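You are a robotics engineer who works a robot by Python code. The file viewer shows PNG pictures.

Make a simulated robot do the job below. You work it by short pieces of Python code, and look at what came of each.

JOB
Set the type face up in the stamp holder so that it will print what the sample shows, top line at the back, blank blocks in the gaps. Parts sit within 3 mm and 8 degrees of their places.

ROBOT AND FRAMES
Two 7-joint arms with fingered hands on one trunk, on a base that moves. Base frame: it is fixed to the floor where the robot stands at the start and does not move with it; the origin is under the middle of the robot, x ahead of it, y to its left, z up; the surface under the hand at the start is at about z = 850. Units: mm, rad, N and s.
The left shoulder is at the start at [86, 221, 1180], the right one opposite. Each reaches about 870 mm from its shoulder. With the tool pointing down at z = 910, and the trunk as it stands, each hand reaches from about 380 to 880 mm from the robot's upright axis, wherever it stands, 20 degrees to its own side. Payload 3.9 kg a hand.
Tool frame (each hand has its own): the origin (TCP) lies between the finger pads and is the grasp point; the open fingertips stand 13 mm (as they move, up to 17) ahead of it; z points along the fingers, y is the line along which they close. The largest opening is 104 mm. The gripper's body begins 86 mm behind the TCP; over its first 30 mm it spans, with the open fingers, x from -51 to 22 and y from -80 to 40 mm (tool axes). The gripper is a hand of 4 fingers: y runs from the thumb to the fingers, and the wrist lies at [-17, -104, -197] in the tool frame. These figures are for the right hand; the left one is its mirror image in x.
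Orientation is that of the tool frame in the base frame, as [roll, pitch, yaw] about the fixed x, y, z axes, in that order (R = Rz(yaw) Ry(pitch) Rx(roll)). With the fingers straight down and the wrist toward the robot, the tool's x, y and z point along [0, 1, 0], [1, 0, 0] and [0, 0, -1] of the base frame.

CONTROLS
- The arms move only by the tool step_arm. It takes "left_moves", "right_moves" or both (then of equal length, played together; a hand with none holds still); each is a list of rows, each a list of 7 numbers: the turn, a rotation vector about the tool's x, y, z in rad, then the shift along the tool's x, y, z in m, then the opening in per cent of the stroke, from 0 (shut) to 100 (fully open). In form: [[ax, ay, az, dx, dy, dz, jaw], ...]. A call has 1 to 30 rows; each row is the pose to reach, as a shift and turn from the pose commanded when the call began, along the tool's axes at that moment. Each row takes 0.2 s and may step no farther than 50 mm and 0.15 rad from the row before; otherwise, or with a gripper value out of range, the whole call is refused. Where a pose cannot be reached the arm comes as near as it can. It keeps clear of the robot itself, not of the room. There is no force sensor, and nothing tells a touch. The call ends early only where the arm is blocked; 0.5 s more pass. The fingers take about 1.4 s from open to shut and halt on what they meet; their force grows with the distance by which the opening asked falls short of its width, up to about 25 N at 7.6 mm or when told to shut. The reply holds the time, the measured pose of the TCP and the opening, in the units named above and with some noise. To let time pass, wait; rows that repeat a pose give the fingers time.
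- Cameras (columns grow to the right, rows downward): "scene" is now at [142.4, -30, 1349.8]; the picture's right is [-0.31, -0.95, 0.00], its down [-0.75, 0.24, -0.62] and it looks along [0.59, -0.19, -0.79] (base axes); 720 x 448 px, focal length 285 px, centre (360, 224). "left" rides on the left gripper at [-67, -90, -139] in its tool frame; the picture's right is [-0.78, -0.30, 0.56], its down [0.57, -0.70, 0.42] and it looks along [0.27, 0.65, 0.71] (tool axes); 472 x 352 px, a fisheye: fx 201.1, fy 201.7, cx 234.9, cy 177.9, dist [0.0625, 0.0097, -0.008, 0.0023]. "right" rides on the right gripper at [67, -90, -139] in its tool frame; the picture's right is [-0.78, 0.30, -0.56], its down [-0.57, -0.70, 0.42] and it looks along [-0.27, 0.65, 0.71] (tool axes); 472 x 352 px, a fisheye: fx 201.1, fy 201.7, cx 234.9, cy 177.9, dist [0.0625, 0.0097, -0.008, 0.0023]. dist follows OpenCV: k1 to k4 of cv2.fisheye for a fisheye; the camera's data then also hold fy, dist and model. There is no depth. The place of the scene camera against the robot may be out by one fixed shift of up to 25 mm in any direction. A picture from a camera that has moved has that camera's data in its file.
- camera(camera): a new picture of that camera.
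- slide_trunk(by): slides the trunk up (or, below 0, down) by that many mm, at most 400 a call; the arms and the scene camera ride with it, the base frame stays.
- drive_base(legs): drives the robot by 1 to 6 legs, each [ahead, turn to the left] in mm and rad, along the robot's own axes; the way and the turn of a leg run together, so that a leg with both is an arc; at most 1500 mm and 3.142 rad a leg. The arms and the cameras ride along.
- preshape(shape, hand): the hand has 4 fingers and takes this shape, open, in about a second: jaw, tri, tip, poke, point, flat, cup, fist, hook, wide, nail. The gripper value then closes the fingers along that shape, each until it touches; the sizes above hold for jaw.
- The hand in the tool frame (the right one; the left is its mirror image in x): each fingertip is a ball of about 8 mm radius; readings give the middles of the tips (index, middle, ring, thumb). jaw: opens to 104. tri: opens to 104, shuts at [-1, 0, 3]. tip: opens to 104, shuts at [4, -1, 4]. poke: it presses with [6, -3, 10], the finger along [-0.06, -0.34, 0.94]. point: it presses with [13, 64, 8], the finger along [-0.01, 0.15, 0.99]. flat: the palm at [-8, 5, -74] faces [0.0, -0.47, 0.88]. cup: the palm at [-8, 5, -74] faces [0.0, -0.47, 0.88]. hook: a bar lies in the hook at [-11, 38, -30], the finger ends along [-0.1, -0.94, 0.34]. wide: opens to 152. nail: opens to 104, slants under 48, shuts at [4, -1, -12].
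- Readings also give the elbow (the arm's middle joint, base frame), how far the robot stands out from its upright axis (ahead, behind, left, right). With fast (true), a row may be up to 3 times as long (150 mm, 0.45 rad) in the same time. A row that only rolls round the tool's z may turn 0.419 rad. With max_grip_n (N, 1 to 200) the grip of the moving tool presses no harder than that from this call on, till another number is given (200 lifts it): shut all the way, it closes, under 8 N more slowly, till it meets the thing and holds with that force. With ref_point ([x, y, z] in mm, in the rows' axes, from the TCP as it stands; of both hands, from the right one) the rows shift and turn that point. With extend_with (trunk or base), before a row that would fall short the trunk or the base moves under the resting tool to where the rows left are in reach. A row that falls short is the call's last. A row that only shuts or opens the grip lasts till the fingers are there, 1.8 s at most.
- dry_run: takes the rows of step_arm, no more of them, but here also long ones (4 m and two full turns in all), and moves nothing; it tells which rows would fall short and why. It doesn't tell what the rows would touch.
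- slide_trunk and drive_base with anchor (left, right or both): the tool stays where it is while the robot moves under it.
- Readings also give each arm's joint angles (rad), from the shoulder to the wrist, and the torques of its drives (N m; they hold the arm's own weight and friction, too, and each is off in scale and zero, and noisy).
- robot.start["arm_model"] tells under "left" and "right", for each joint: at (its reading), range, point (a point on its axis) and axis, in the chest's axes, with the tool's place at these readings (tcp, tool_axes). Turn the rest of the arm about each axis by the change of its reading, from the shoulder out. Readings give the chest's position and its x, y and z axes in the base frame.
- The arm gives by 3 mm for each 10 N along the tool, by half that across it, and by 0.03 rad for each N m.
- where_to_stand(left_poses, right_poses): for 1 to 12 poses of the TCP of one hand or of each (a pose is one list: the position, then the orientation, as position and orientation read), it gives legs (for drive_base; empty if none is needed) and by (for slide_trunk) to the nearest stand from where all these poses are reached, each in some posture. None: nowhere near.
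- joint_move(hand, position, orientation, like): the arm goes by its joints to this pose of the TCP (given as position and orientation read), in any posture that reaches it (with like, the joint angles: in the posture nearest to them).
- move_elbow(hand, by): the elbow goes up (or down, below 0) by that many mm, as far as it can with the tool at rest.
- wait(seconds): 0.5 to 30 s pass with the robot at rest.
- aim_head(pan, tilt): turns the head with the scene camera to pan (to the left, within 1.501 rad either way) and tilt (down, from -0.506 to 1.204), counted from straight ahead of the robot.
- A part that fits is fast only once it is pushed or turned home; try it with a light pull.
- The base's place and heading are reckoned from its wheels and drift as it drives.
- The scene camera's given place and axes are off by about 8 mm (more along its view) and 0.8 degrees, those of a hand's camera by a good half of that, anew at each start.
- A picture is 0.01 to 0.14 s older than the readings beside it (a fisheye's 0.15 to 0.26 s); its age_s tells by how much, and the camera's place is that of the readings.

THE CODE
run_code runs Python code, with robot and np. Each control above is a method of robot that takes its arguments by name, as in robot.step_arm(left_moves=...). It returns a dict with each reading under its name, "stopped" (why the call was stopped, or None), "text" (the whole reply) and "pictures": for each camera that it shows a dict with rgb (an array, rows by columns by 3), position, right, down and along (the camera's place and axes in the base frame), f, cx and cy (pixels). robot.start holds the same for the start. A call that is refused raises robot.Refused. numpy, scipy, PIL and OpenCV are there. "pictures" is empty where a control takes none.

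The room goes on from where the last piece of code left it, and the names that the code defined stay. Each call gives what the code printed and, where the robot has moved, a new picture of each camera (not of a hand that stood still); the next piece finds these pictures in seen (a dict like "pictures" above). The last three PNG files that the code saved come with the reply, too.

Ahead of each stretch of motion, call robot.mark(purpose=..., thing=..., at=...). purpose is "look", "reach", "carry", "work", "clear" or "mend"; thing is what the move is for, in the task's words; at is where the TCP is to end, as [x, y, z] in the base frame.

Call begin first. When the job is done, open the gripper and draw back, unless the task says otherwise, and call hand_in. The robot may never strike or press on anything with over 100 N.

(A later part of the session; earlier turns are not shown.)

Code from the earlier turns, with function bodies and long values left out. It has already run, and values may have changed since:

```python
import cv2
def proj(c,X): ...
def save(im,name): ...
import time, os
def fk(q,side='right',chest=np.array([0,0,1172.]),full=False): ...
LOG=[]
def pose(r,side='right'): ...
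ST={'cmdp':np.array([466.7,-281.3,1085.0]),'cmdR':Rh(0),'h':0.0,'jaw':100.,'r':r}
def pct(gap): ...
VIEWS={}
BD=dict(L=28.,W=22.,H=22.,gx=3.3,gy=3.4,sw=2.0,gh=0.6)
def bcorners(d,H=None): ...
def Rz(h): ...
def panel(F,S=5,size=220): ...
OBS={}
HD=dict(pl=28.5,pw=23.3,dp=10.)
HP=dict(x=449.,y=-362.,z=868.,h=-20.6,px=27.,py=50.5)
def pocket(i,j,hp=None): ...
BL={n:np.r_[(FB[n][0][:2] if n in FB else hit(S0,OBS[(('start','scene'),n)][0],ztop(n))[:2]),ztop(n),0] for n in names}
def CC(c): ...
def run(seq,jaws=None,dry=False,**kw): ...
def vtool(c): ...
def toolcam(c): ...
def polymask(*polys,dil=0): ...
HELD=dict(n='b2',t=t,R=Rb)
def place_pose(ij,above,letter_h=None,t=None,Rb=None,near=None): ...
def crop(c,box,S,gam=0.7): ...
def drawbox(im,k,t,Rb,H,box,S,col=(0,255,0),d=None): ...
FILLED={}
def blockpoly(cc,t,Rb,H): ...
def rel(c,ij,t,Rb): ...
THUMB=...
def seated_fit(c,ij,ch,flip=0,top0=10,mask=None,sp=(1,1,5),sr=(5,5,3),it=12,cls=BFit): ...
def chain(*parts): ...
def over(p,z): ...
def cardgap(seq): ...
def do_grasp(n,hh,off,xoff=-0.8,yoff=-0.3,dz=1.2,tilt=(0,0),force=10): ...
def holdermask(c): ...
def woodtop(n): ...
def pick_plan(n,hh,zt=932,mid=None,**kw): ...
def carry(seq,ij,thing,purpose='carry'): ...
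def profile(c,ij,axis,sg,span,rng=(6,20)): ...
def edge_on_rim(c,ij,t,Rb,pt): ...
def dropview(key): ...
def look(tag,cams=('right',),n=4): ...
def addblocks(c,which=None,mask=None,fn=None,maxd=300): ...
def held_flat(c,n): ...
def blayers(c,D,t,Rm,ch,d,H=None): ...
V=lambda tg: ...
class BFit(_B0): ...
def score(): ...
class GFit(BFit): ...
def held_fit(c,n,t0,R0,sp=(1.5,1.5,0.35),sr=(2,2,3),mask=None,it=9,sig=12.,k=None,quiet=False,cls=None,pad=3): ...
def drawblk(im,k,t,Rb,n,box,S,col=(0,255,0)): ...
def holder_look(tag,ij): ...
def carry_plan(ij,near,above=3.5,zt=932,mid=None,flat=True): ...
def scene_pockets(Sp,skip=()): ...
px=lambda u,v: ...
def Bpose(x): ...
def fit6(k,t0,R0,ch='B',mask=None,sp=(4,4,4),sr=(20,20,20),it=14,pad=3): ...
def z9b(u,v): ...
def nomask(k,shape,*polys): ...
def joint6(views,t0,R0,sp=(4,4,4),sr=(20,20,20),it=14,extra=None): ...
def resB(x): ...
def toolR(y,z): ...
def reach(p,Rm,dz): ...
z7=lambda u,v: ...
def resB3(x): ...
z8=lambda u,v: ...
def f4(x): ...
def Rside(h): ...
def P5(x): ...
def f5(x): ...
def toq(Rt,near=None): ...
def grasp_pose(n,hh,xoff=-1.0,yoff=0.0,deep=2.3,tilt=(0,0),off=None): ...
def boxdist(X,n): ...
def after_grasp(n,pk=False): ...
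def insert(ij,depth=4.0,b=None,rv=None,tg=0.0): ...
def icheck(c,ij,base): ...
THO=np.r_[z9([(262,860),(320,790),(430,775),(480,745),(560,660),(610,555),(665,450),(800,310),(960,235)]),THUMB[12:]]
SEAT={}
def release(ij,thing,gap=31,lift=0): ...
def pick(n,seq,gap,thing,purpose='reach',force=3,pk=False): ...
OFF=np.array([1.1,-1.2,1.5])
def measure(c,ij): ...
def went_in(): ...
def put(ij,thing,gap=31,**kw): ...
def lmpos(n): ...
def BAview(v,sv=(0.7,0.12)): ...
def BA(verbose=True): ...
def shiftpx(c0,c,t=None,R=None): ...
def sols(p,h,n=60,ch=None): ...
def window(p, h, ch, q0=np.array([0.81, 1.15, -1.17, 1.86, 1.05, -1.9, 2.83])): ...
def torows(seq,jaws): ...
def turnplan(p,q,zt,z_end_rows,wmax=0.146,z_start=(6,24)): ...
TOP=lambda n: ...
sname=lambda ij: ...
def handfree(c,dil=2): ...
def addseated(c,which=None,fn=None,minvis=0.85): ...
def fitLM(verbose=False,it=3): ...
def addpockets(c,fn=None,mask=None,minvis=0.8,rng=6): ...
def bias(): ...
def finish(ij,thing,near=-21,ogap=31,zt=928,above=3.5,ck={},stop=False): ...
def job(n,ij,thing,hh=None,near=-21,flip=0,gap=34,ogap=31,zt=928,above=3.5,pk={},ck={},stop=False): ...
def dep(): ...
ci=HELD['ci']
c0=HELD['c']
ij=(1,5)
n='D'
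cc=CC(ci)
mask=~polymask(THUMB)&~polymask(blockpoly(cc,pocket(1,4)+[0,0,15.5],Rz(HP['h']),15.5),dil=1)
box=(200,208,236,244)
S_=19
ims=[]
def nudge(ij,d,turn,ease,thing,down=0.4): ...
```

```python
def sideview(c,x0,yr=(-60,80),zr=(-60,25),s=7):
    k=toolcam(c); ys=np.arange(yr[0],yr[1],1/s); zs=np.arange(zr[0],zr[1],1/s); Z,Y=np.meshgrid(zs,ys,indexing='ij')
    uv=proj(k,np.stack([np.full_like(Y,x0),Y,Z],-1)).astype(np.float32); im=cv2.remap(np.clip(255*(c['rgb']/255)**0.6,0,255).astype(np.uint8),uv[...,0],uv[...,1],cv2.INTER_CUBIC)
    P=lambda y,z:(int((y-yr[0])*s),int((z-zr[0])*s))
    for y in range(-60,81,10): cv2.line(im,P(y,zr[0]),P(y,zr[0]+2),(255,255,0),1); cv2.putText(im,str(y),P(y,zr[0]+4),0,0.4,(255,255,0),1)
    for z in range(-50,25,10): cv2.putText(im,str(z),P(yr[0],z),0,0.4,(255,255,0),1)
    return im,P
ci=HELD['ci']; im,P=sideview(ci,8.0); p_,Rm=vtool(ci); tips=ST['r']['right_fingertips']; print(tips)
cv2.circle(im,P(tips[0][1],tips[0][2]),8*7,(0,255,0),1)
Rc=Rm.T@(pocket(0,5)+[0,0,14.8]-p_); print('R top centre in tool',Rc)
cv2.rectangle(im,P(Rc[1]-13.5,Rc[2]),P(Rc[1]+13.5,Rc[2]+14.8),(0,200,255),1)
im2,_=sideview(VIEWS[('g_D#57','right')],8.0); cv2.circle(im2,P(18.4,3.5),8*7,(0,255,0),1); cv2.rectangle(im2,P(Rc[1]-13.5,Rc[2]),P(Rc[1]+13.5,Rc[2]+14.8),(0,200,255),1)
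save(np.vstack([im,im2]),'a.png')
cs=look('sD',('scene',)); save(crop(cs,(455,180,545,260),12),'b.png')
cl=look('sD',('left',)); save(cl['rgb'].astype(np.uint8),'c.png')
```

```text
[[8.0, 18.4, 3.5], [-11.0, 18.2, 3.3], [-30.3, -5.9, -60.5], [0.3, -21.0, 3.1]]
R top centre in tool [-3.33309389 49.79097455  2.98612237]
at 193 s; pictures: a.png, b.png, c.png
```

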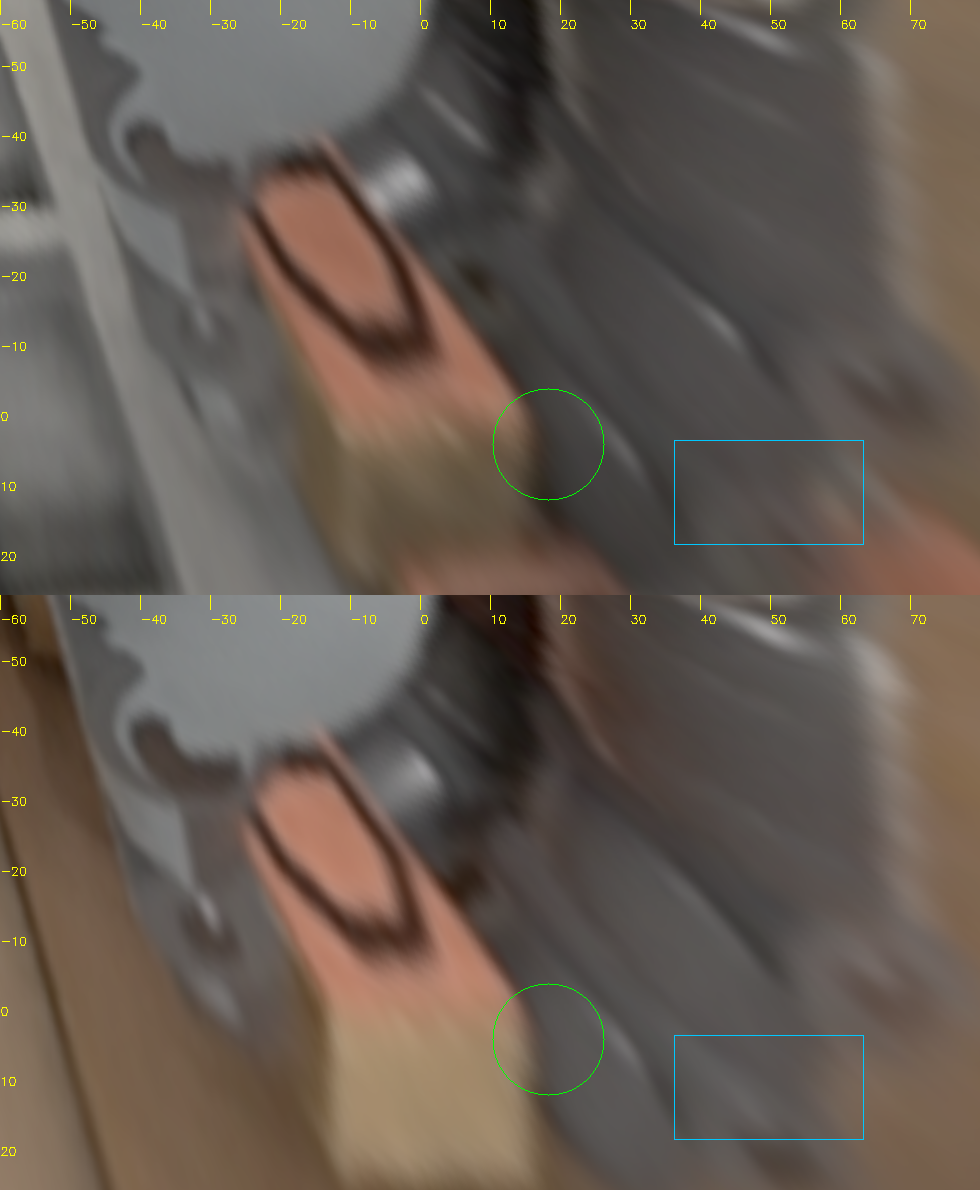

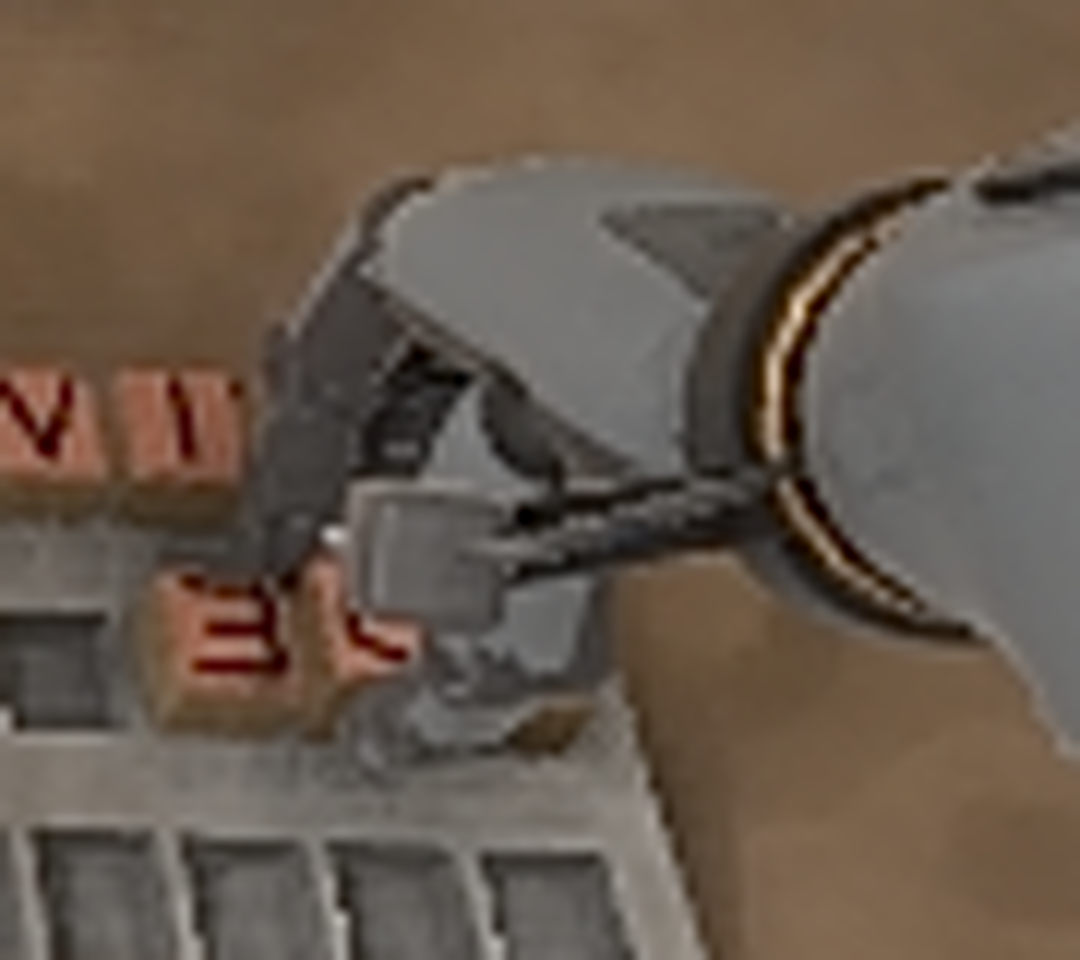

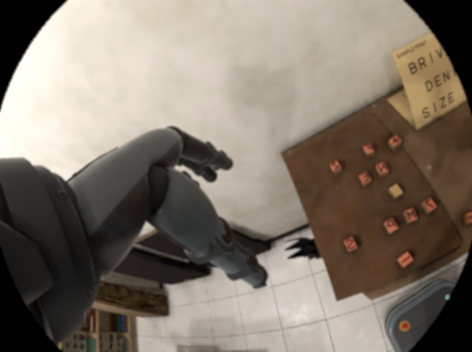

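```python
ci=HELD['ci']; cprev=VIEWS[('i_D#59','right')]
cc=CC(ci); mask=~polymask(THUMB)&~polymask(blockpoly(cc,pocket(1,4)+[0,0,15.5],Rz(HP['h']),15.5),dil=1)
for sr in ((2,2,3),(.01,.01,3)):
    ta,Ra,Fa=held_fit(ci,'D',HELD['t'],HELD['R'],cls=BFit,mask=mask,sr=sr); print([v.round(2) for v in rel(ci,ij,ta,Ra)])
box=(200,208,236,244); S_=14; ims=[]
for c_ in (cprev,ci,VIEWS[('i_V#44','right')],VIEWS[('i_N3#48','right')]):
    jj={'i_V':(0,3),'i_N':(0,1)}.get(c_['tag'][:3],ij)
    im=crop(c_,box,S_,0.55); im2=im.copy(); drawbox(im2,CC(c_),pocket(*jj),Rz(HP['h']),0.01,box,S_,(0,200,255),dict(L=HD['pl'],W=HD['pw'])); ims.append(np.vstack([im,im2]))
save(np.hstack(ims),'a.png')
print([k for k in LOG[-1]])
for L in LOG[-14:]: print(L['time'],L.get('right_joint torques',L.get('right_torques')),L['right_position'] if 'right_position' in L else '')
```

```text
held change [ 0.14  0.65 -0.1   0.12 -0.46  2.76] bottom [-0.03  0.6  -0.1 ] e 9.6
[array([-0.15, -0.01, -0.61]), array([-0.74, -0.09, -1.18])]
 held change [ 0.15  0.63 -0.1   0.   -0.    2.76] bottom [ 0.16  0.63 -0.1 ] e 9.9
[array([-0.12,  0.18, -0.61]), array([-0.28, -0.19, -1.18])]
['stopped', 'text', 'time', 'left_position', 'left_orientation', 'left_finger_gap', 'left_shape', 'left_fingertips', 'left_joint angles', 'left_joint torques', 'left_elbow', 'right_position', 'right_orientation', 'right_finger_gap', 'right_shape', 'right_fingertips', 'right_joint angles', 'right_joint torques', 'right_elbow', "right joints allow a turn about the tool's z of", 'trunk travel left (down, up)', 'robot x, y, heading', 'stands out', 'chest position', 'chest axes', 'head pan, tilt']
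160.6 [10.49, 6.58, 7.8, 1.13, -1.15, -0.17, 0.18] [506.5, -328.9, 892.8]
161.5 [10.11, 6.77, 6.88, 2.15, -0.84, 0.06, 0.08] [506.7, -328.5, 883.7]
162.5 [9.48, 6.71, 7.29, 1.22, -0.98, -0.21, 0.14] [505.4, -327.7, 883.6]
167.1 [20.32, 3.66, 6.94, -0.63, -1.24, 0.18, 0.13] [722.0, 21.5, 878.5]
171.0 [15.36, 5.1, 9.03, 0.05, -0.35, 0.53, 0.09] [536.2, -186.4, 868.7]
172.3 [15.6, 5.52, 8.96, 0.4, -0.45, 0.43, 0.13] [536.4, -186.4, 868.6]
176.2 [13.12, 5.51, 8.32, 2.68, -1.44, -0.08, 0.15] [538.2, -185.8, 869.5]
179.8 [9.68, 8.62, 8.03, -0.63, -0.23, 0.06, 0.16] [429.8, -385.1, 890.9]
180.7 [8.99, 8.1, 7.93, -0.6, -0.21, 0.22, 0.09] [429.1, -384.3, 883.1]
182.0 [9.18, 8.1, 7.75, -0.29, -0.03, 0.04, 0.11] [428.9, -384.4, 883.4]
187.1 [13.03, -1.31, 8.12, 4.61, -1.51, -0.16, 0.1] [464.0, 119.4, 878.2]
191.0 [6.09, 9.67, 6.37, 0.7, -0.78, -0.34, 0.19] [420.2, -411.0, 892.4]
191.8 [3.45, 8.26, 4.11, 0.64, -0.26, 0.1, 0.14] [421.6, -409.5, 887.5]
192.7 [4.2, 7.45, 4.52, 0.64, -0.37, 0.09, 0.14] [422.0, -410.0, 887.4]
at 193 s; pictures: none, as the robot has not moved
```

```python
def wrench(L0,L1):
    q=np.array(L1['right_joint angles']); pp,RR,pts,axs=fk(q,'right',np.array(L1['chest position']),True); dt=np.array(L1['right_joint torques'])-np.array(L0['right_joint torques'])
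    for nm,pt in dict(footC=[0,0,18],footFront=[0,-13.5,18],footBack=[0,13.5,18],footRight=[-12,0,18],footLeft=[10,0,18],fingers=[-2,36,3],thumb=[0,-22,12],thumblink=[-25,-22,3],thumblink2=[-35,-10,3]).items():
        J=np.cross(axs,(pp+RR@pt-pts)/1000); W=1/np.array([.5,.5,.4,.4,.1,.1,.05]); F,res,_,_=np.linalg.lstsq(J*W[:,None],-dt*W,rcond=None); print(nm,(Rz(HP['h']).T@F).round(1),res.round(1),(-J@F-dt).round(2))
wrench(LOG[-3],LOG[-2]); print(); wrench(LOG[-3],LOG[-1])
save(np.hstack(ims),'a.png')
```

```text
footC [ 0.1 -0.6  7.6] [2.4] [ 0.18 -0.45 -0.14  0.3  -0.02 -0.08 -0.  ]
footFront [ 0.4 -0.6  7.7] [3.1] [ 0.13 -0.47 -0.18  0.36 -0.05 -0.09  0.  ]
footBack [-0.1 -0.6  7.5] [1.9] [ 0.23 -0.42 -0.1   0.26 -0.   -0.07 -0.  ]
footRight [ 0.3 -0.2  7.2] [2.6] [ 0.19 -0.31 -0.14  0.27  0.01 -0.09  0.04]
footLeft [-0.2 -1.   8.1] [3.7] [ 0.22 -0.59 -0.11  0.3  -0.06 -0.08 -0.03]
fingers [-0.4 -0.5  7.1] [1.6] [ 0.32 -0.34 -0.02  0.23  0.04 -0.05 -0.  ]
thumb [ 0.6 -0.6  7.7] [3.8] [ 0.11 -0.48 -0.21  0.39 -0.07 -0.1   0.  ]
thumblink [0.8 0.2 7. ] [5.5] [ 0.14 -0.19 -0.18  0.23  0.   -0.14  0.08]
thumblink2 [0.2 0.3 7. ] [7.9] [ 0.29 -0.14 -0.04  0.06  0.03 -0.13  0.12]

footC [-1.5 -1.4  8.6] [1.2] [-0.11  0.05 -0.12  0.12 -0.01 -0.04  0.04]
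footFront [-1.  -1.3  8.6] [2.] [-0.18  0.07 -0.18  0.18 -0.03 -0.06  0.05]
footBack [-1.9 -1.4  8.6] [0.6] [-0.05  0.06 -0.06  0.06  0.01 -0.02  0.04]
footRight [-1.4 -1.   8.2] [2.7] [-0.09  0.2  -0.09  0.05  0.01 -0.04  0.07]
footLeft [-1.7 -1.8  9.1] [0.7] [-0.11 -0.09 -0.11  0.15 -0.04 -0.04  0.02]
fingers [-2.4 -1.4  8.2] [0.4] [0.08 0.13 0.06 0.01 0.04 0.02 0.02]
thumb [-0.8 -1.3  8.6] [2.6] [-0.21  0.06 -0.21  0.22 -0.04 -0.07  0.05]
thumblink [-0.9 -0.6  8. ] [6.5] [-0.12  0.33 -0.12  0.01  0.   -0.09  0.11]
thumblink2 [-1.6 -0.4  8. ] [8.2] [ 0.03  0.38  0.02 -0.15  0.02 -0.06  0.13]
at 193 s; pictures: none, as the robot has not moved
```

```python
c_=VIEWS[('g_D#57','right')]; k=toolcam(c_); box=(205,130,300,230); S_=9
im=crop(c_,box,S_,0.6); im2=im.copy()
def circ(im,P,r,col,k=k,box=box,S_=S_):
    uv=proj(k,np.array(P,float)); d=np.array(P)-k['position']; e=np.cross(d,[0,0,1.]); e/=np.linalg.norm(e); e2=np.cross(d,e); e2/=np.linalg.norm(e2)
    a=np.linspace(0,2*np.pi,40); Q=proj(k,np.array(P)+r*(np.cos(a)[:,None]*e+np.sin(a)[:,None]*e2)); cv2.polylines(im,[((Q-box[:2]+0.5)*S_).round().astype(np.int32)],True,col,1)
circ(im2,[8,18.4,3.5],8,(0,255,0)); circ(im2,[-10.9,19,3.4],8,(0,255,0)); circ(im2,[0.3,-21,3.1],8,(0,255,0))
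for a,col in ((20,(255,255,0)),(45,(0,255,255)),(70,(255,0,255))):
    circ(im2,[9,18.4+20*np.sin(np.radians(a)),3.5-20*np.cos(np.radians(a))],9,col)
save(np.hstack([im,im2]),'a.png')
for key in VIEWS:
    if key[1]!='right': print(key,VIEWS[key]['cmd'][0].round(0) if 'cmd' in VIEWS[key] else '',toq(VIEWS[key]['cmd'][1]).round(0) if 'cmd' in VIEWS[key] else '',VIEWS[key].get('r',{}).get('right_finger_gap'))
```

```text
('start', 'scene')   103.7
('start', 'left')   103.7
('hB', 'scene')   46.2
('p_b2', 'scene') [ 413. -436.  894.] [-19.   0.   0.] 21.7
('o_b2', 'scene') [ 411. -432.  883.] [-17.  -1.  -1.] 38.0
('lostB', 'scene') [ 458. -457.  896.] [-110.    0.    0.] 0.0
('lostB', 'left') [ 458. -457.  896.] [-110.    0.    0.] 0.0
('lostB2#3', 'scene') [ 457. -455.  890.] [-113.    0.    0.] 0.0
('seeB#6', 'scene') [ 471. -312.  941.] [0. 0. 0.] 45.1
('rB3#13', 'scene') [ 471. -571.  870.] [-11.   1.  59.] 21.3
('oB3#15', 'scene') [ 471. -571.  870.] [-11.   1.  59.] 38.1
('sD#61', 'scene') [ 422. -410.  883.] [-19.   0.  -0.] 24.2
('sD#62', 'left') [ 422. -410.  883.] [-19.   0.  -0.] 24.2
at 193 s; pictures: a.png
```

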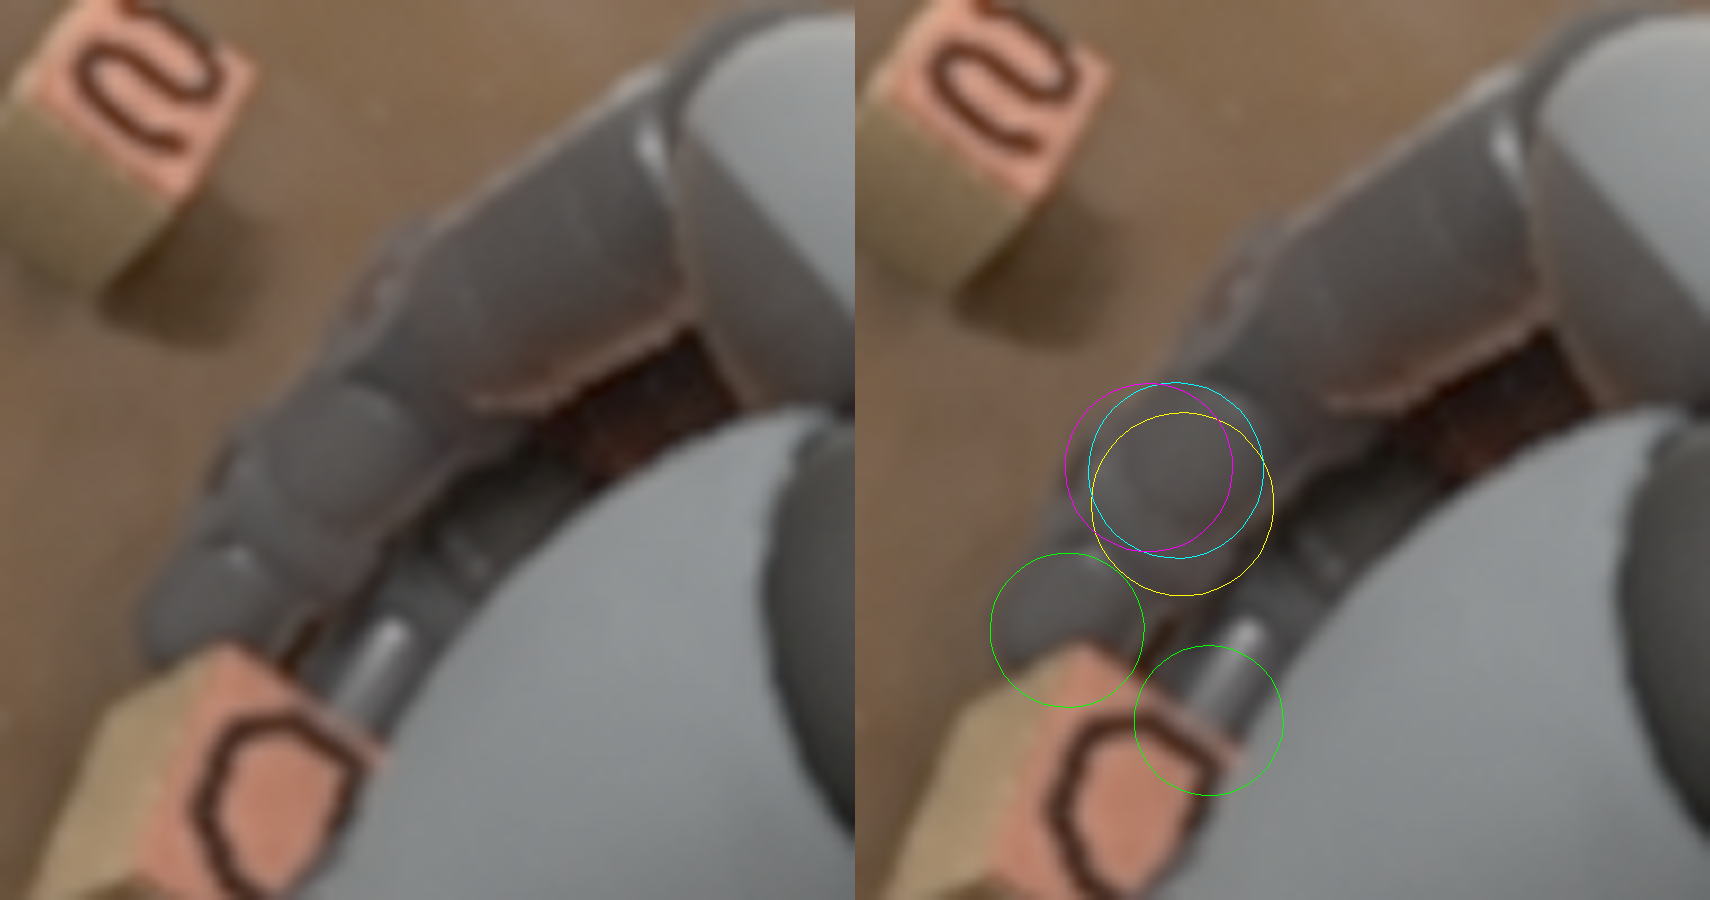

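```python
def sideview2(c,x0,yr=(-60,80),zr=(-80,30),s=6):
    cc=CC(c); p_,Rm=pose(c['r']); ys=np.arange(yr[0],yr[1],1/s); zs=np.arange(zr[0],zr[1],1/s); Z,Y=np.meshgrid(zs,ys,indexing='ij')
    print(c['tag'],'camera in tool',(Rm.T@(cc['position']-p_)).round(0),c['r']['right_fingertips'])
    uv=proj(cc,np.stack([np.full_like(Y,x0),Y,Z],-1)@Rm.T+p_).astype(np.float32); im=cv2.remap(np.clip(255*(c['rgb']/255)**0.6,0,255).astype(np.uint8),uv[...,0],uv[...,1],cv2.INTER_CUBIC)
    P=lambda y,z:(int((y-yr[0])*s),int((z-zr[0])*s))
    for y in range(-60,81,10): cv2.line(im,P(y,zr[0]),P(y,zr[0]+2),(255,255,0),1); cv2.putText(im,str(y),P(y,zr[0]+4),0,0.4,(255,255,0),1)
    for z in range(-70,25,10): cv2.putText(im,str(z),P(yr[0],z),0,0.4,(255,255,0),1)
    t=c['r']['right_fingertips'][0]; cv2.circle(im,P(t[1],t[2]),8*s,(0,255,0),1); cv2.circle(im,P(t[1]+17.9,t[2]-0.5),3,(0,200,255),-1)
    return im
save(np.vstack([np.hstack([sideview2(VIEWS[k_],9) for k_ in (('rB3#13','scene'),('oB3#15','scene'))]),np.hstack([sideview2(VIEWS[k_],-11) for k_ in (('lostB','scene'),('lostB2#3','scene'))])]),'a.png')
```

```text
rB3#13 camera in tool [ 687. -416.  144.] [[6.8, 18.9, 3.6], [-11.3, 18.4, 4.1], [-29.7, -5.9, -59.9], [-1.4, -20.8, 3.9]]
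oB3#15 camera in tool [ 687. -417.  142.] [[8.6, 27.7, 5.4], [-11.3, 28.7, 3.9], [-30.3, -7.4, -55.1], [-0.4, -29.4, 2.8]]
lostB camera in tool [-432. -298. -427.] [[6.3, 6.3, 3.9], [-10.2, 3.2, 2.1], [-30.1, -5.2, -64.6], [0.6, -4.1, 2.3]]
lostB2#3 camera in tool [-447. -271. -441.] [[6.9, 4.5, 2.5], [-11.4, 2.7, 3.3], [-29.8, -6.2, -58.4], [-0.2, -3.8, 2.2]]
at 193 s; pictures: a.png
```

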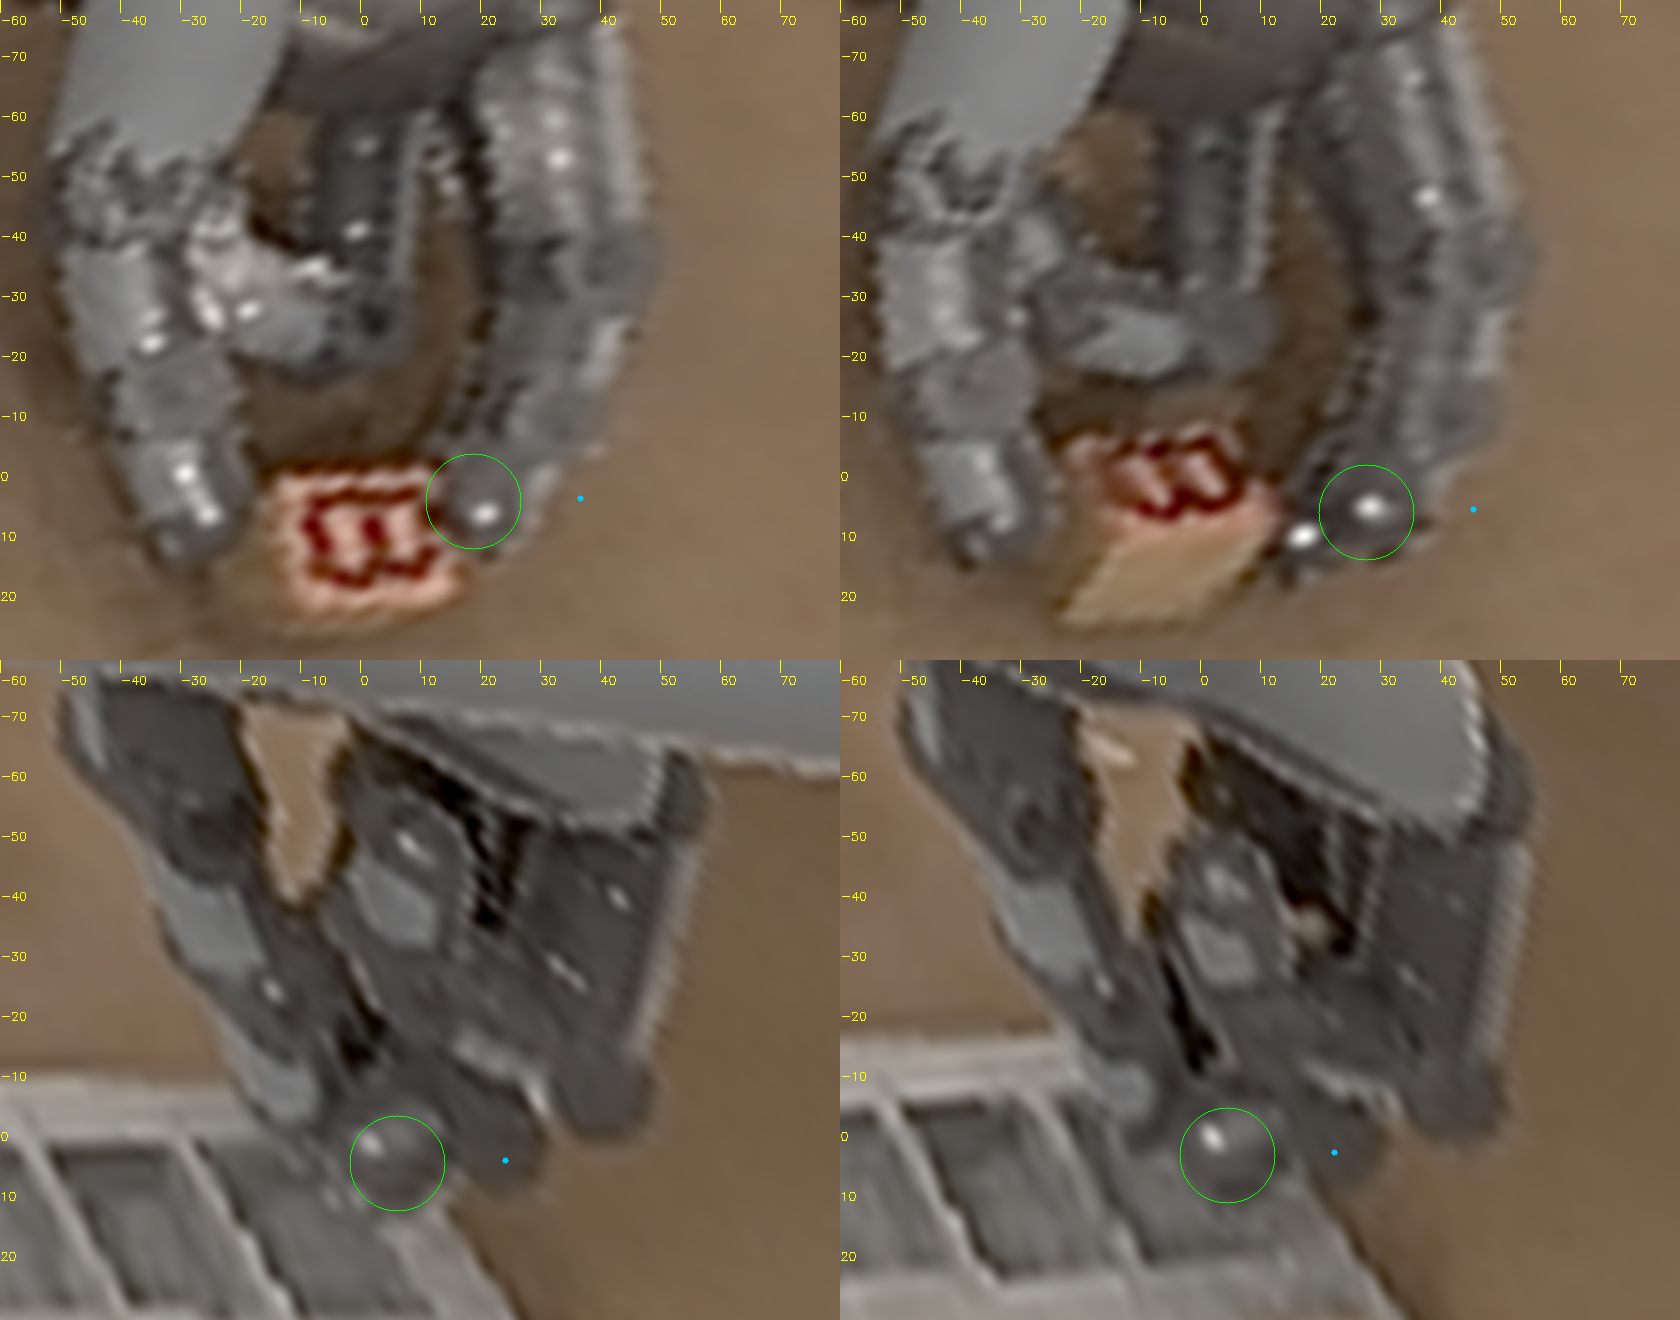

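```python
def release(ij,thing,gap=31,lift=0):
    robot.mark(purpose='clear',thing=thing,at=(ST['cmdp']+[0,0,lift]).round().tolist()); w=(ST['cmdp']+[0,0,lift],ST['q'])
    r=run([w,w],[ST['jaw'],pct(gap)]) if lift else run([w],[pct(gap)])
    n=HELD['n']; c=look('o_'+n); addpockets(c,rng=2); FILLED[ij]=(n,HELD.get('flip',0)); BA(False); print(' tips',r['right_fingertips'],'TCP over rim',round(vtool(c)[0][2]-HP['z'],1))
    top=12.8 if n[0]=='b' else 14.8; ch=n[0]; mask=~polymask(THO if gap>28 else THUMB)
    if (ij[0],ij[1]-1) in FILLED and abs(ST['h']-HP['h'])<30: mask&=~polymask(blockpoly(CC(c),pocket(ij[0],ij[1]-1)+[0,0,15],Rz(HP['h']),15),dil=1)
    x,F=seated_fit(c,ij,ch,flip=HELD.get('flip',0),top0=top,mask=mask,sp=(.2,.2,5),sr=(1,1,3)); print(' seated: xy',x[:2].round(1),'top over rim',x[2].round(1),'tilt,turn',x[3:].round(1),'e',F.rms.round(1)); SEAT[ij]=x
    box=(190,180,265,255); im=crop(c,box,9); save(np.hstack([im,drawbox(im.copy(),CC(c),pocket(*ij)+[0,0,top],Rz(HP['h']),top,box,9)]),'a.png'); return c
c=release((1,5),'type D',31,lift=2.8)
```

```text
t 194.1 rows 2 p [ 421.1 -409.7  887.4] err [-0.4  0.5  1.8] rot [-0.28 -0.12 -0.44] gap 28.7 chest [-1.0, 0.7, 1248.5] q [ 0.27  1.91 -1.18  2.26  0.1  -0.61  1.96]
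 cam-derived tool - cmd [-0.5 -1.   3. ] [-0.32 -0.14 -0.52]
 coarse [ 0.  -0.5  0. ] pockets 9
 seated marks {(1, 0): [0.1, 0.1, 0.4], (0, 0): [0.1, 0.2, -0.3], (0, 2): [0.4, 0.2, -1.7], (2, 0): [0.0, 0.2, 0.5], (0, 3): [0.2, 0.2, 0.8], (0, 1): [0.0, 0.8, -0.9], (1, 4): [0.3, -0.4, 0.4]}
 view o_D#63 (0.16274971798350557, 16)
 tips [[9.4, 22.3, 3.8], [-11.0, 18.2, 3.3], [-30.3, -5.9, -60.5], [-0.2, -25.0, 2.7]] TCP over rim 17.3
 seated: xy [-0.8  1. ] top over rim 15.6 tilt,turn [ -7.4 -11.9  -2.1] e 9.9
at 194 s; pictures: scene, right, a.png
```

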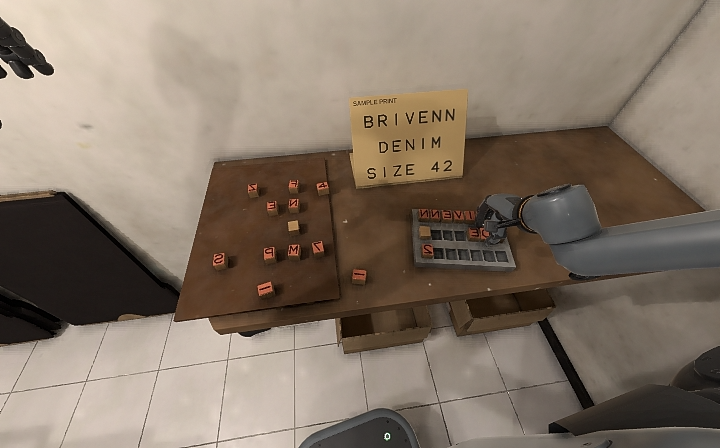

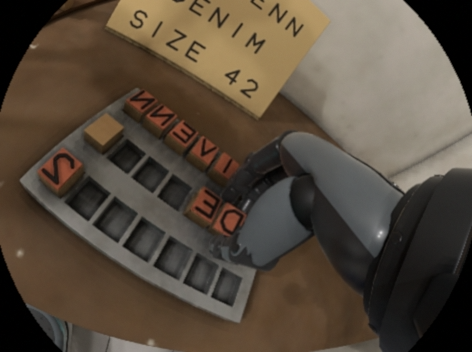

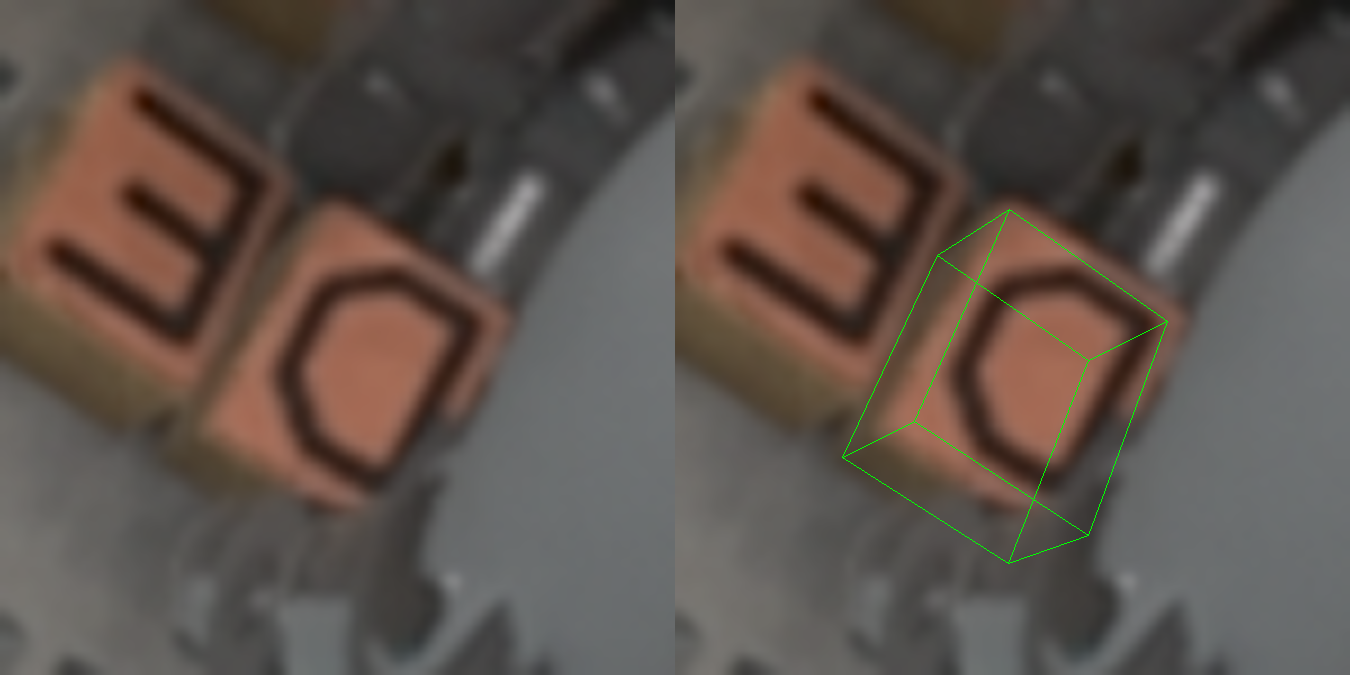

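```python
co=c; cc=CC(co); mask=~polymask(THO)&~polymask(blockpoly(cc,pocket(1,4)+[0,-0.5,15],Rz(HP['h']),15),dil=1)
res=[]
for top0,sp,sr in ((18,(3,3,2),(15,15,5)),(20,(3,3,1),(15,15,5)),(17,(3,3,0.3),(15,15,5)),(19,(3,3,0.3),(15,15,5))):
    x,F=seated_fit(co,(1,5),'D',top0=top0,mask=mask,sp=sp,sr=sr,it=16); t_,R_=F.pose; T_,B_=bcorners(BD,22.5); Bc=(B_@R_.T+t_-pocket(1,5))@Rz(HP['h'])
    print(x.round(1),F.rms.round(1),'foot corners',Bc.round(1).tolist()); res.append((x,F))
x,F=res[0]; box=(195,190,260,250); im=crop(co,box,10); im2=drawbox(im.copy(),cc,*F.pose,22.5,box,10); drawbox(im2,cc,pocket(1,5),Rz(HP['h']),0.01,box,10,(0,200,255),dict(L=HD['pl'],W=HD['pw']))
save(np.hstack([im,im2,cv2.resize(panel(F,size=300),(300,600))]),'a.png')
cs=look('sD',('scene',)); save(crop(cs,(465,205,515,250),18),'b.png'); print(ST['r']['right_joint torques']); wrench(LOG[-4],LOG[-1])
```

```text
[ -3.2   2.6  19.3  -8.5 -10.6  -2.1] 7.8 foot corners [[14.3, 9.4, -1.7], [13.2, -11.6, 1.4], [-12.5, -11.0, -3.5], [-11.5, 10.0, -6.5]]
[ 2.8 -3.2 15.2  1.4  8.   2.8] 25.6 foot corners [[12.1, 8.6, -8.6], [13.1, -12.6, -9.2], [-12.9, -13.9, -5.5], [-13.8, 7.3, -4.9]]
[ -2.    1.8  17.4  -9.5 -12.5  -1.8] 8.2 foot corners [[16.2, 8.3, -3.0], [15.1, -12.6, 0.3], [-10.5, -12.3, -5.4], [-9.5, 8.7, -8.8]]
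[ -3.1   2.5  19.2  -8.6 -10.5  -2.1] 7.9 foot corners [[14.3, 9.3, -1.7], [13.3, -11.7, 1.3], [-12.5, -11.1, -3.5], [-11.5, 9.9, -6.6]]
[6.11, 10.31, 6.37, -0.04, -0.78, -0.35, 0.17]
footC [-0.6  0.3  0.3] [3.1] [ 0.02 -0.49  0.03  0.4   0.   -0.1   0.01]
footFront [-0.5  0.3  0.2] [3.] [ 0.02 -0.47  0.03  0.41 -0.   -0.1   0.  ]
footBack [-0.7  0.3  0.4] [3.1] [ 0.02 -0.51  0.03  0.39  0.01 -0.1   0.01]
footRight [-0.8  0.3  0.6] [2.9] [ 0.02 -0.54  0.03  0.35 -0.   -0.1   0.01]
footLeft [-0.4  0.4  0.1] [3.1] [ 0.01 -0.44  0.02  0.44  0.   -0.1   0.01]
fingers [-0.9  0.2  0.6] [3.2] [ 0.05 -0.56  0.06  0.35  0.02 -0.09  0.02]
thumb [-0.5  0.4  0.2] [3.] [ 0.02 -0.46  0.03  0.41 -0.   -0.1   0.  ]
thumblink [-1.   0.3  0.8] [2.7] [ 0.02 -0.55  0.03  0.3  -0.01 -0.09 -0.  ]
thumblink2 [-1.2  0.3  1. ] [2.5] [ 0.02 -0.59  0.03  0.25 -0.01 -0.09 -0.  ]
at 194 s; pictures: a.png, b.png
```

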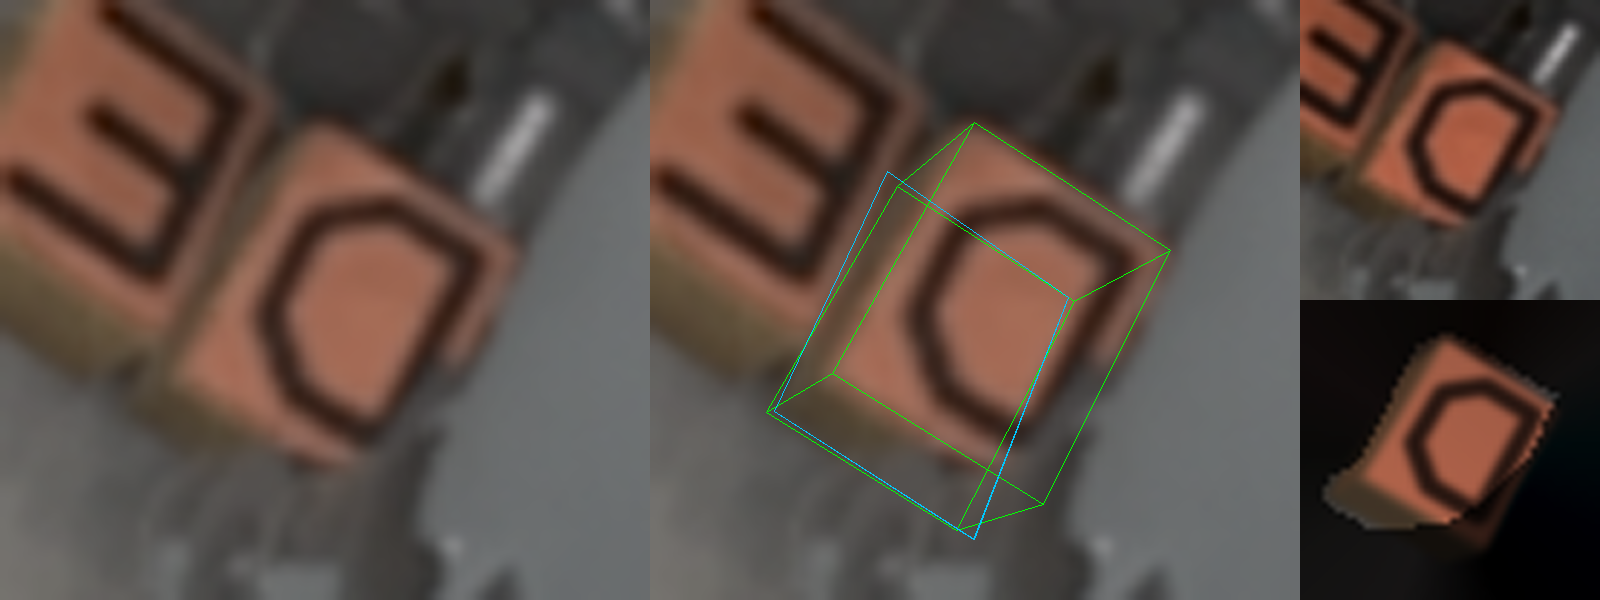

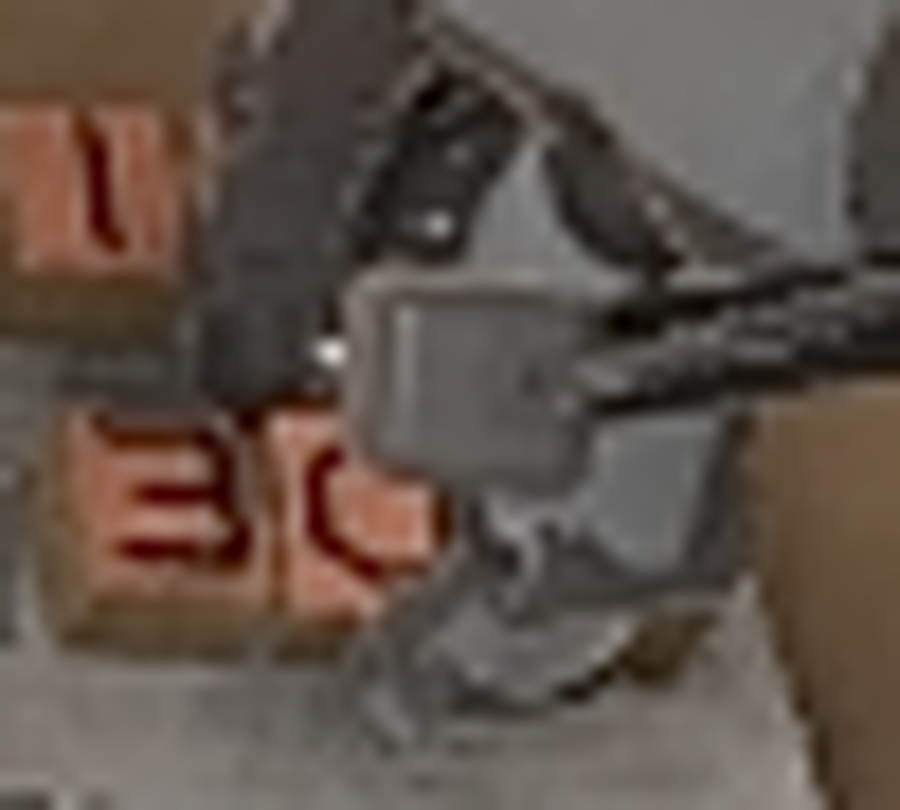

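```python
def seatlook(ij,tag,top0=None,sp=(3,3,4),sr=(12,12,5)):
    n,fl=FILLED[ij]; c=look(tag); del FILLED[ij]; addpockets(c,rng=2.5); FILLED[ij]=(n,fl); OBS.pop(((c['tag'],'right'),ij),None); BA(); cc=CC(c); print(' tips',ST['r']['right_fingertips'],'TCP over rim',round(vtool(c)[0][2]-HP['z'],1))
    mask=~polymask(THO)
    if (ij[0],ij[1]-1) in FILLED: mask&=~polymask(blockpoly(cc,pocket(ij[0],ij[1]-1)+[0,-0.3,15],Rz(HP['h']),15),dil=1)
    best=None
    for t0 in (TOP(n),TOP(n)+3.5):
        x,F=seated_fit(c,ij,n[0],flip=fl,top0=t0,mask=mask,sp=sp,sr=sr,it=14); print('  ',x.round(1),F.rms.round(1))
        if best is None or F.rms<best[1].rms: best=(x,F)
    box=(190,185,260,255); im=crop(c,box,9); save(np.hstack([im,drawbox(im.copy(),cc,pocket(*ij)+[0,0,TOP(n)],Rz(HP['h']),TOP(n),box,9)]),'a.png'); return c,best
robot.mark(purpose='clear',thing='type D',at=(ST['cmdp']+[0,0,5]).round().tolist())
r=run([(ST['cmdp']+Rz(HP['h'])@[0.2,0,2.5],ST['q']),(ST['cmdp']+Rz(HP['h'])@[0.6,0,5.5],ST['q'])])
c,best=seatlook((1,5),'u_D')
```

```text
t 195.0 rows 2 p [ 420.8 -410.1  891.9] err [-1.3  0.3  0.8] rot [-0.19 -0.03 -0.33] gap 30.2 chest [-0.6, 0.1, 1247.1] q [ 0.28  1.92 -1.18  2.26  0.12 -0.6   1.94]
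 cam-derived tool - cmd [ 1.8 -0.7  1.6] [-0.19 -0.1  -0.42]
 coarse [1. 0. 0.] pockets 9
 seated marks {(1, 0): [0.0, 0.1, 0.3], (0, 0): [0.0, 0.1, -0.5], (0, 2): [0.3, 0.3, -1.4], (2, 0): [0.0, 0.2, 0.4], (0, 3): [0.1, 0.2, 1.2], (0, 1): [-0.1, 0.7, -0.5], (1, 4): [0.2, -0.5, -0.5]}
 view u_D#65 (0.16434745106147222, 16)
 tips [[9.4, 22.3, 3.8], [-11.3, 24.1, 4.0], [-30.3, -5.9, -60.5], [-0.2, -25.0, 2.7]] TCP over rim 21.4
   [-1.2 -0.  16.3  0.8  1.1  0. ] 8.5
   [-1.4  0.1 16.6  1.1  1.2 -0. ] 8.6
at 195 s; pictures: scene, right, a.png
```

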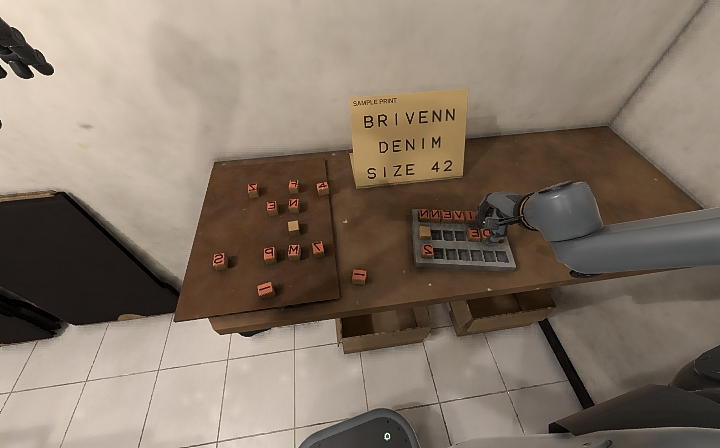

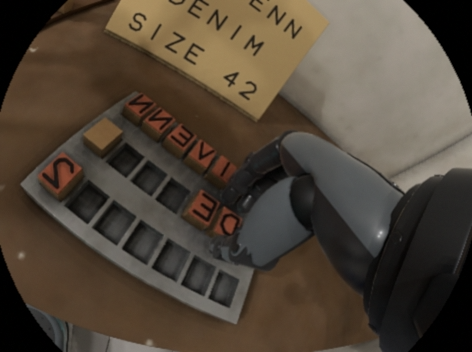

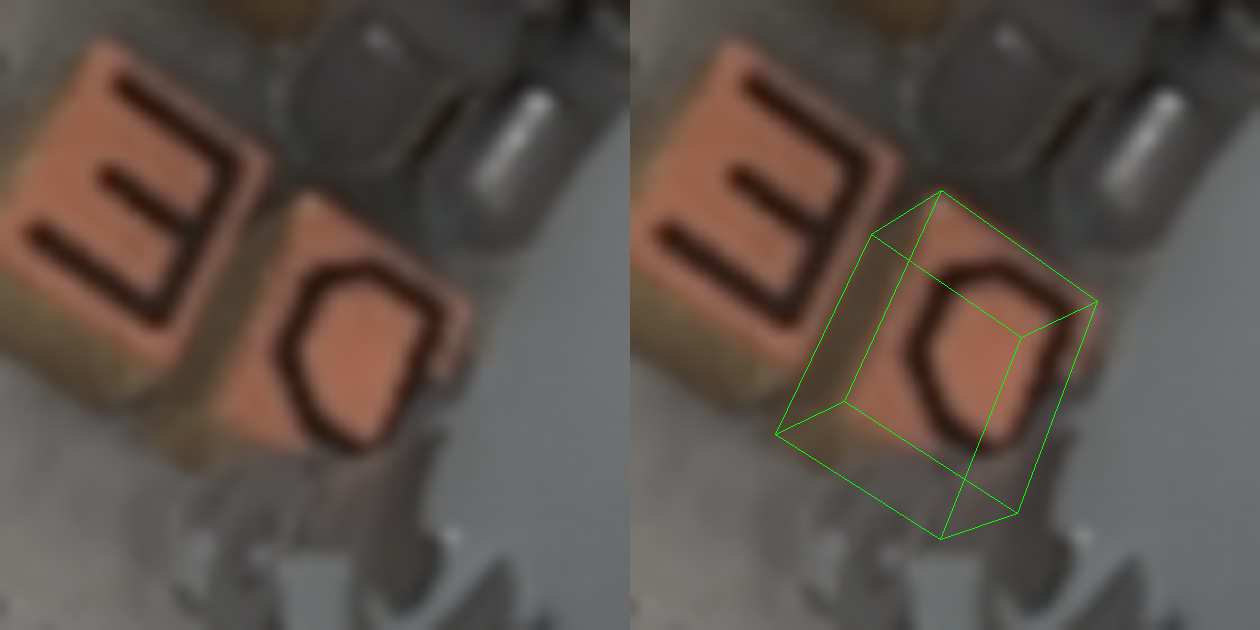

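```python
def dep(tcp=12.9): return min(4.8,HELD['t'][2]+(20.4 if HELD['n'][0]=='b' else 22.5)-tcp)
def jobx(n,ij,thing,hh,flip,stop=False,tcp=14.0,ogap=29):
    seq=pick_plan(n,hh,zt=926,xoff=-1.0,yoff=-0.5,deep=1.6); g=seq[-1][0]; p=pocket(*ij)+[0,0,21]
    test=[seq[4],seq[10],seq[-1],(over(g,924),[hh,0,0])]+[(over(g+(p-g)*s,924),[hh+(68.6-hh)*s,0,0]) for s in np.linspace(0,1,13)[1:]]+[(p,[68.6,0,0]),(p-[0,0,8],[68.6,0,0])]
    tx=run(test,dry=True)
    if 'every row' not in tx or 'every row' not in run(seq,dry=True) or cardgap(seq)<15: print('NO REACH',tx); return
    pick(n,seq,31,thing); HELD['flip']=flip; t=HELD['t']
    if ST['r']['right_finger_gap']<12 or abs(t[0]+1)>2.5 or abs(t[1]+0.5)>3 or not -5.8<t[2]<-2.6: print('CHECK GRIP'); return
    os.replace('a.png','g.png')
    p,q=place_pose(ij,4.0,near=69); p=p-OFF; q[1:]=0; assert abs(q[0]-69)<8
    for w in (0.146,0.12,0.10,0.085,0.07):
        seq=turnplan(p,q,924,(8,0),wmax=w,z_start=(6,26))
        if max(np.linalg.norm(a[0]-b[0]) for a,b in zip(seq,seq[1:]))<45: break
    tx=run(seq,dry=True); print(len(seq),p.round(1),q.round(1),cardgap(seq),tx)
    if 'every row' not in tx: print('NO REACH'); return
    if carry(seq,ij,thing) is None: return
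    if stop or HELD['spread']>1.0 or np.abs(HELD['b'][:2]).max()>3 or np.abs(HELD['rv']).max()>5: print('CHECK HOVER'); return
    return put(ij,thing,ogap,b=HELD['b']+bias()*0.7,depth=dep(tcp))
fitLM(); jobx('I2',(1,2),'type I',BL['I2'][3]-90,180)
```

```text
[441.4  75.6 877.5] [3.1 0.  0. ] 18 card 165 every row is in reach
t 200.4 rows 19 p [441.9  74.6 877.1] err [ 0.5 -1.  -0.4] rot [ 0.17  0.04 -0.3 ] gap 19.3 chest [-0.1, -0.0, 1247.0] q [ 0.8   0.45 -1.43  1.97  0.18 -1.56  1.62]
 cam-derived tool - cmd [ 0.8 -0.1  0.6] [ 0.3  -0.13 -0.42]
 tips [[7.4, 17.4, 3.9], [-11.1, 16.8, 3.9], [-30.1, -6.7, -58.1], [0.5, -18.0, 3.5]]
 view g_I2#66 (0.10342518636767431, 2)
 marks 2 vis-cmd [ 1.1 -1.1  0.6]
I2 moved [ 1.1 -0.5  0.  -1.1] in tool [-1.12  0.39 -4.63] dh 89.3 e 14.2
18 [ 448.2 -336.3  890.8] [69.4  0.   0. ] 165 every row is in reach
t 204.5 rows 18 p [ 448.  -336.9  891.6] err [-0.2 -0.6  0.8] rot [ 0.19 -0.25 -0.14] gap 0.0 chest [0.2, 0.5, 1246.3] q [ 0.85  1.71 -1.31  1.98  2.27 -0.65 -1.21]
 tips [[6.5, 3.6, 4.3], [-11.1, 2.8, 4.2], [-29.9, -6.2, -58.9], [0.3, -7.0, 2.7]] elbow [146.1, -501.7, 1291.8]
LOST
at 204 s; pictures: scene, right, g.png
```

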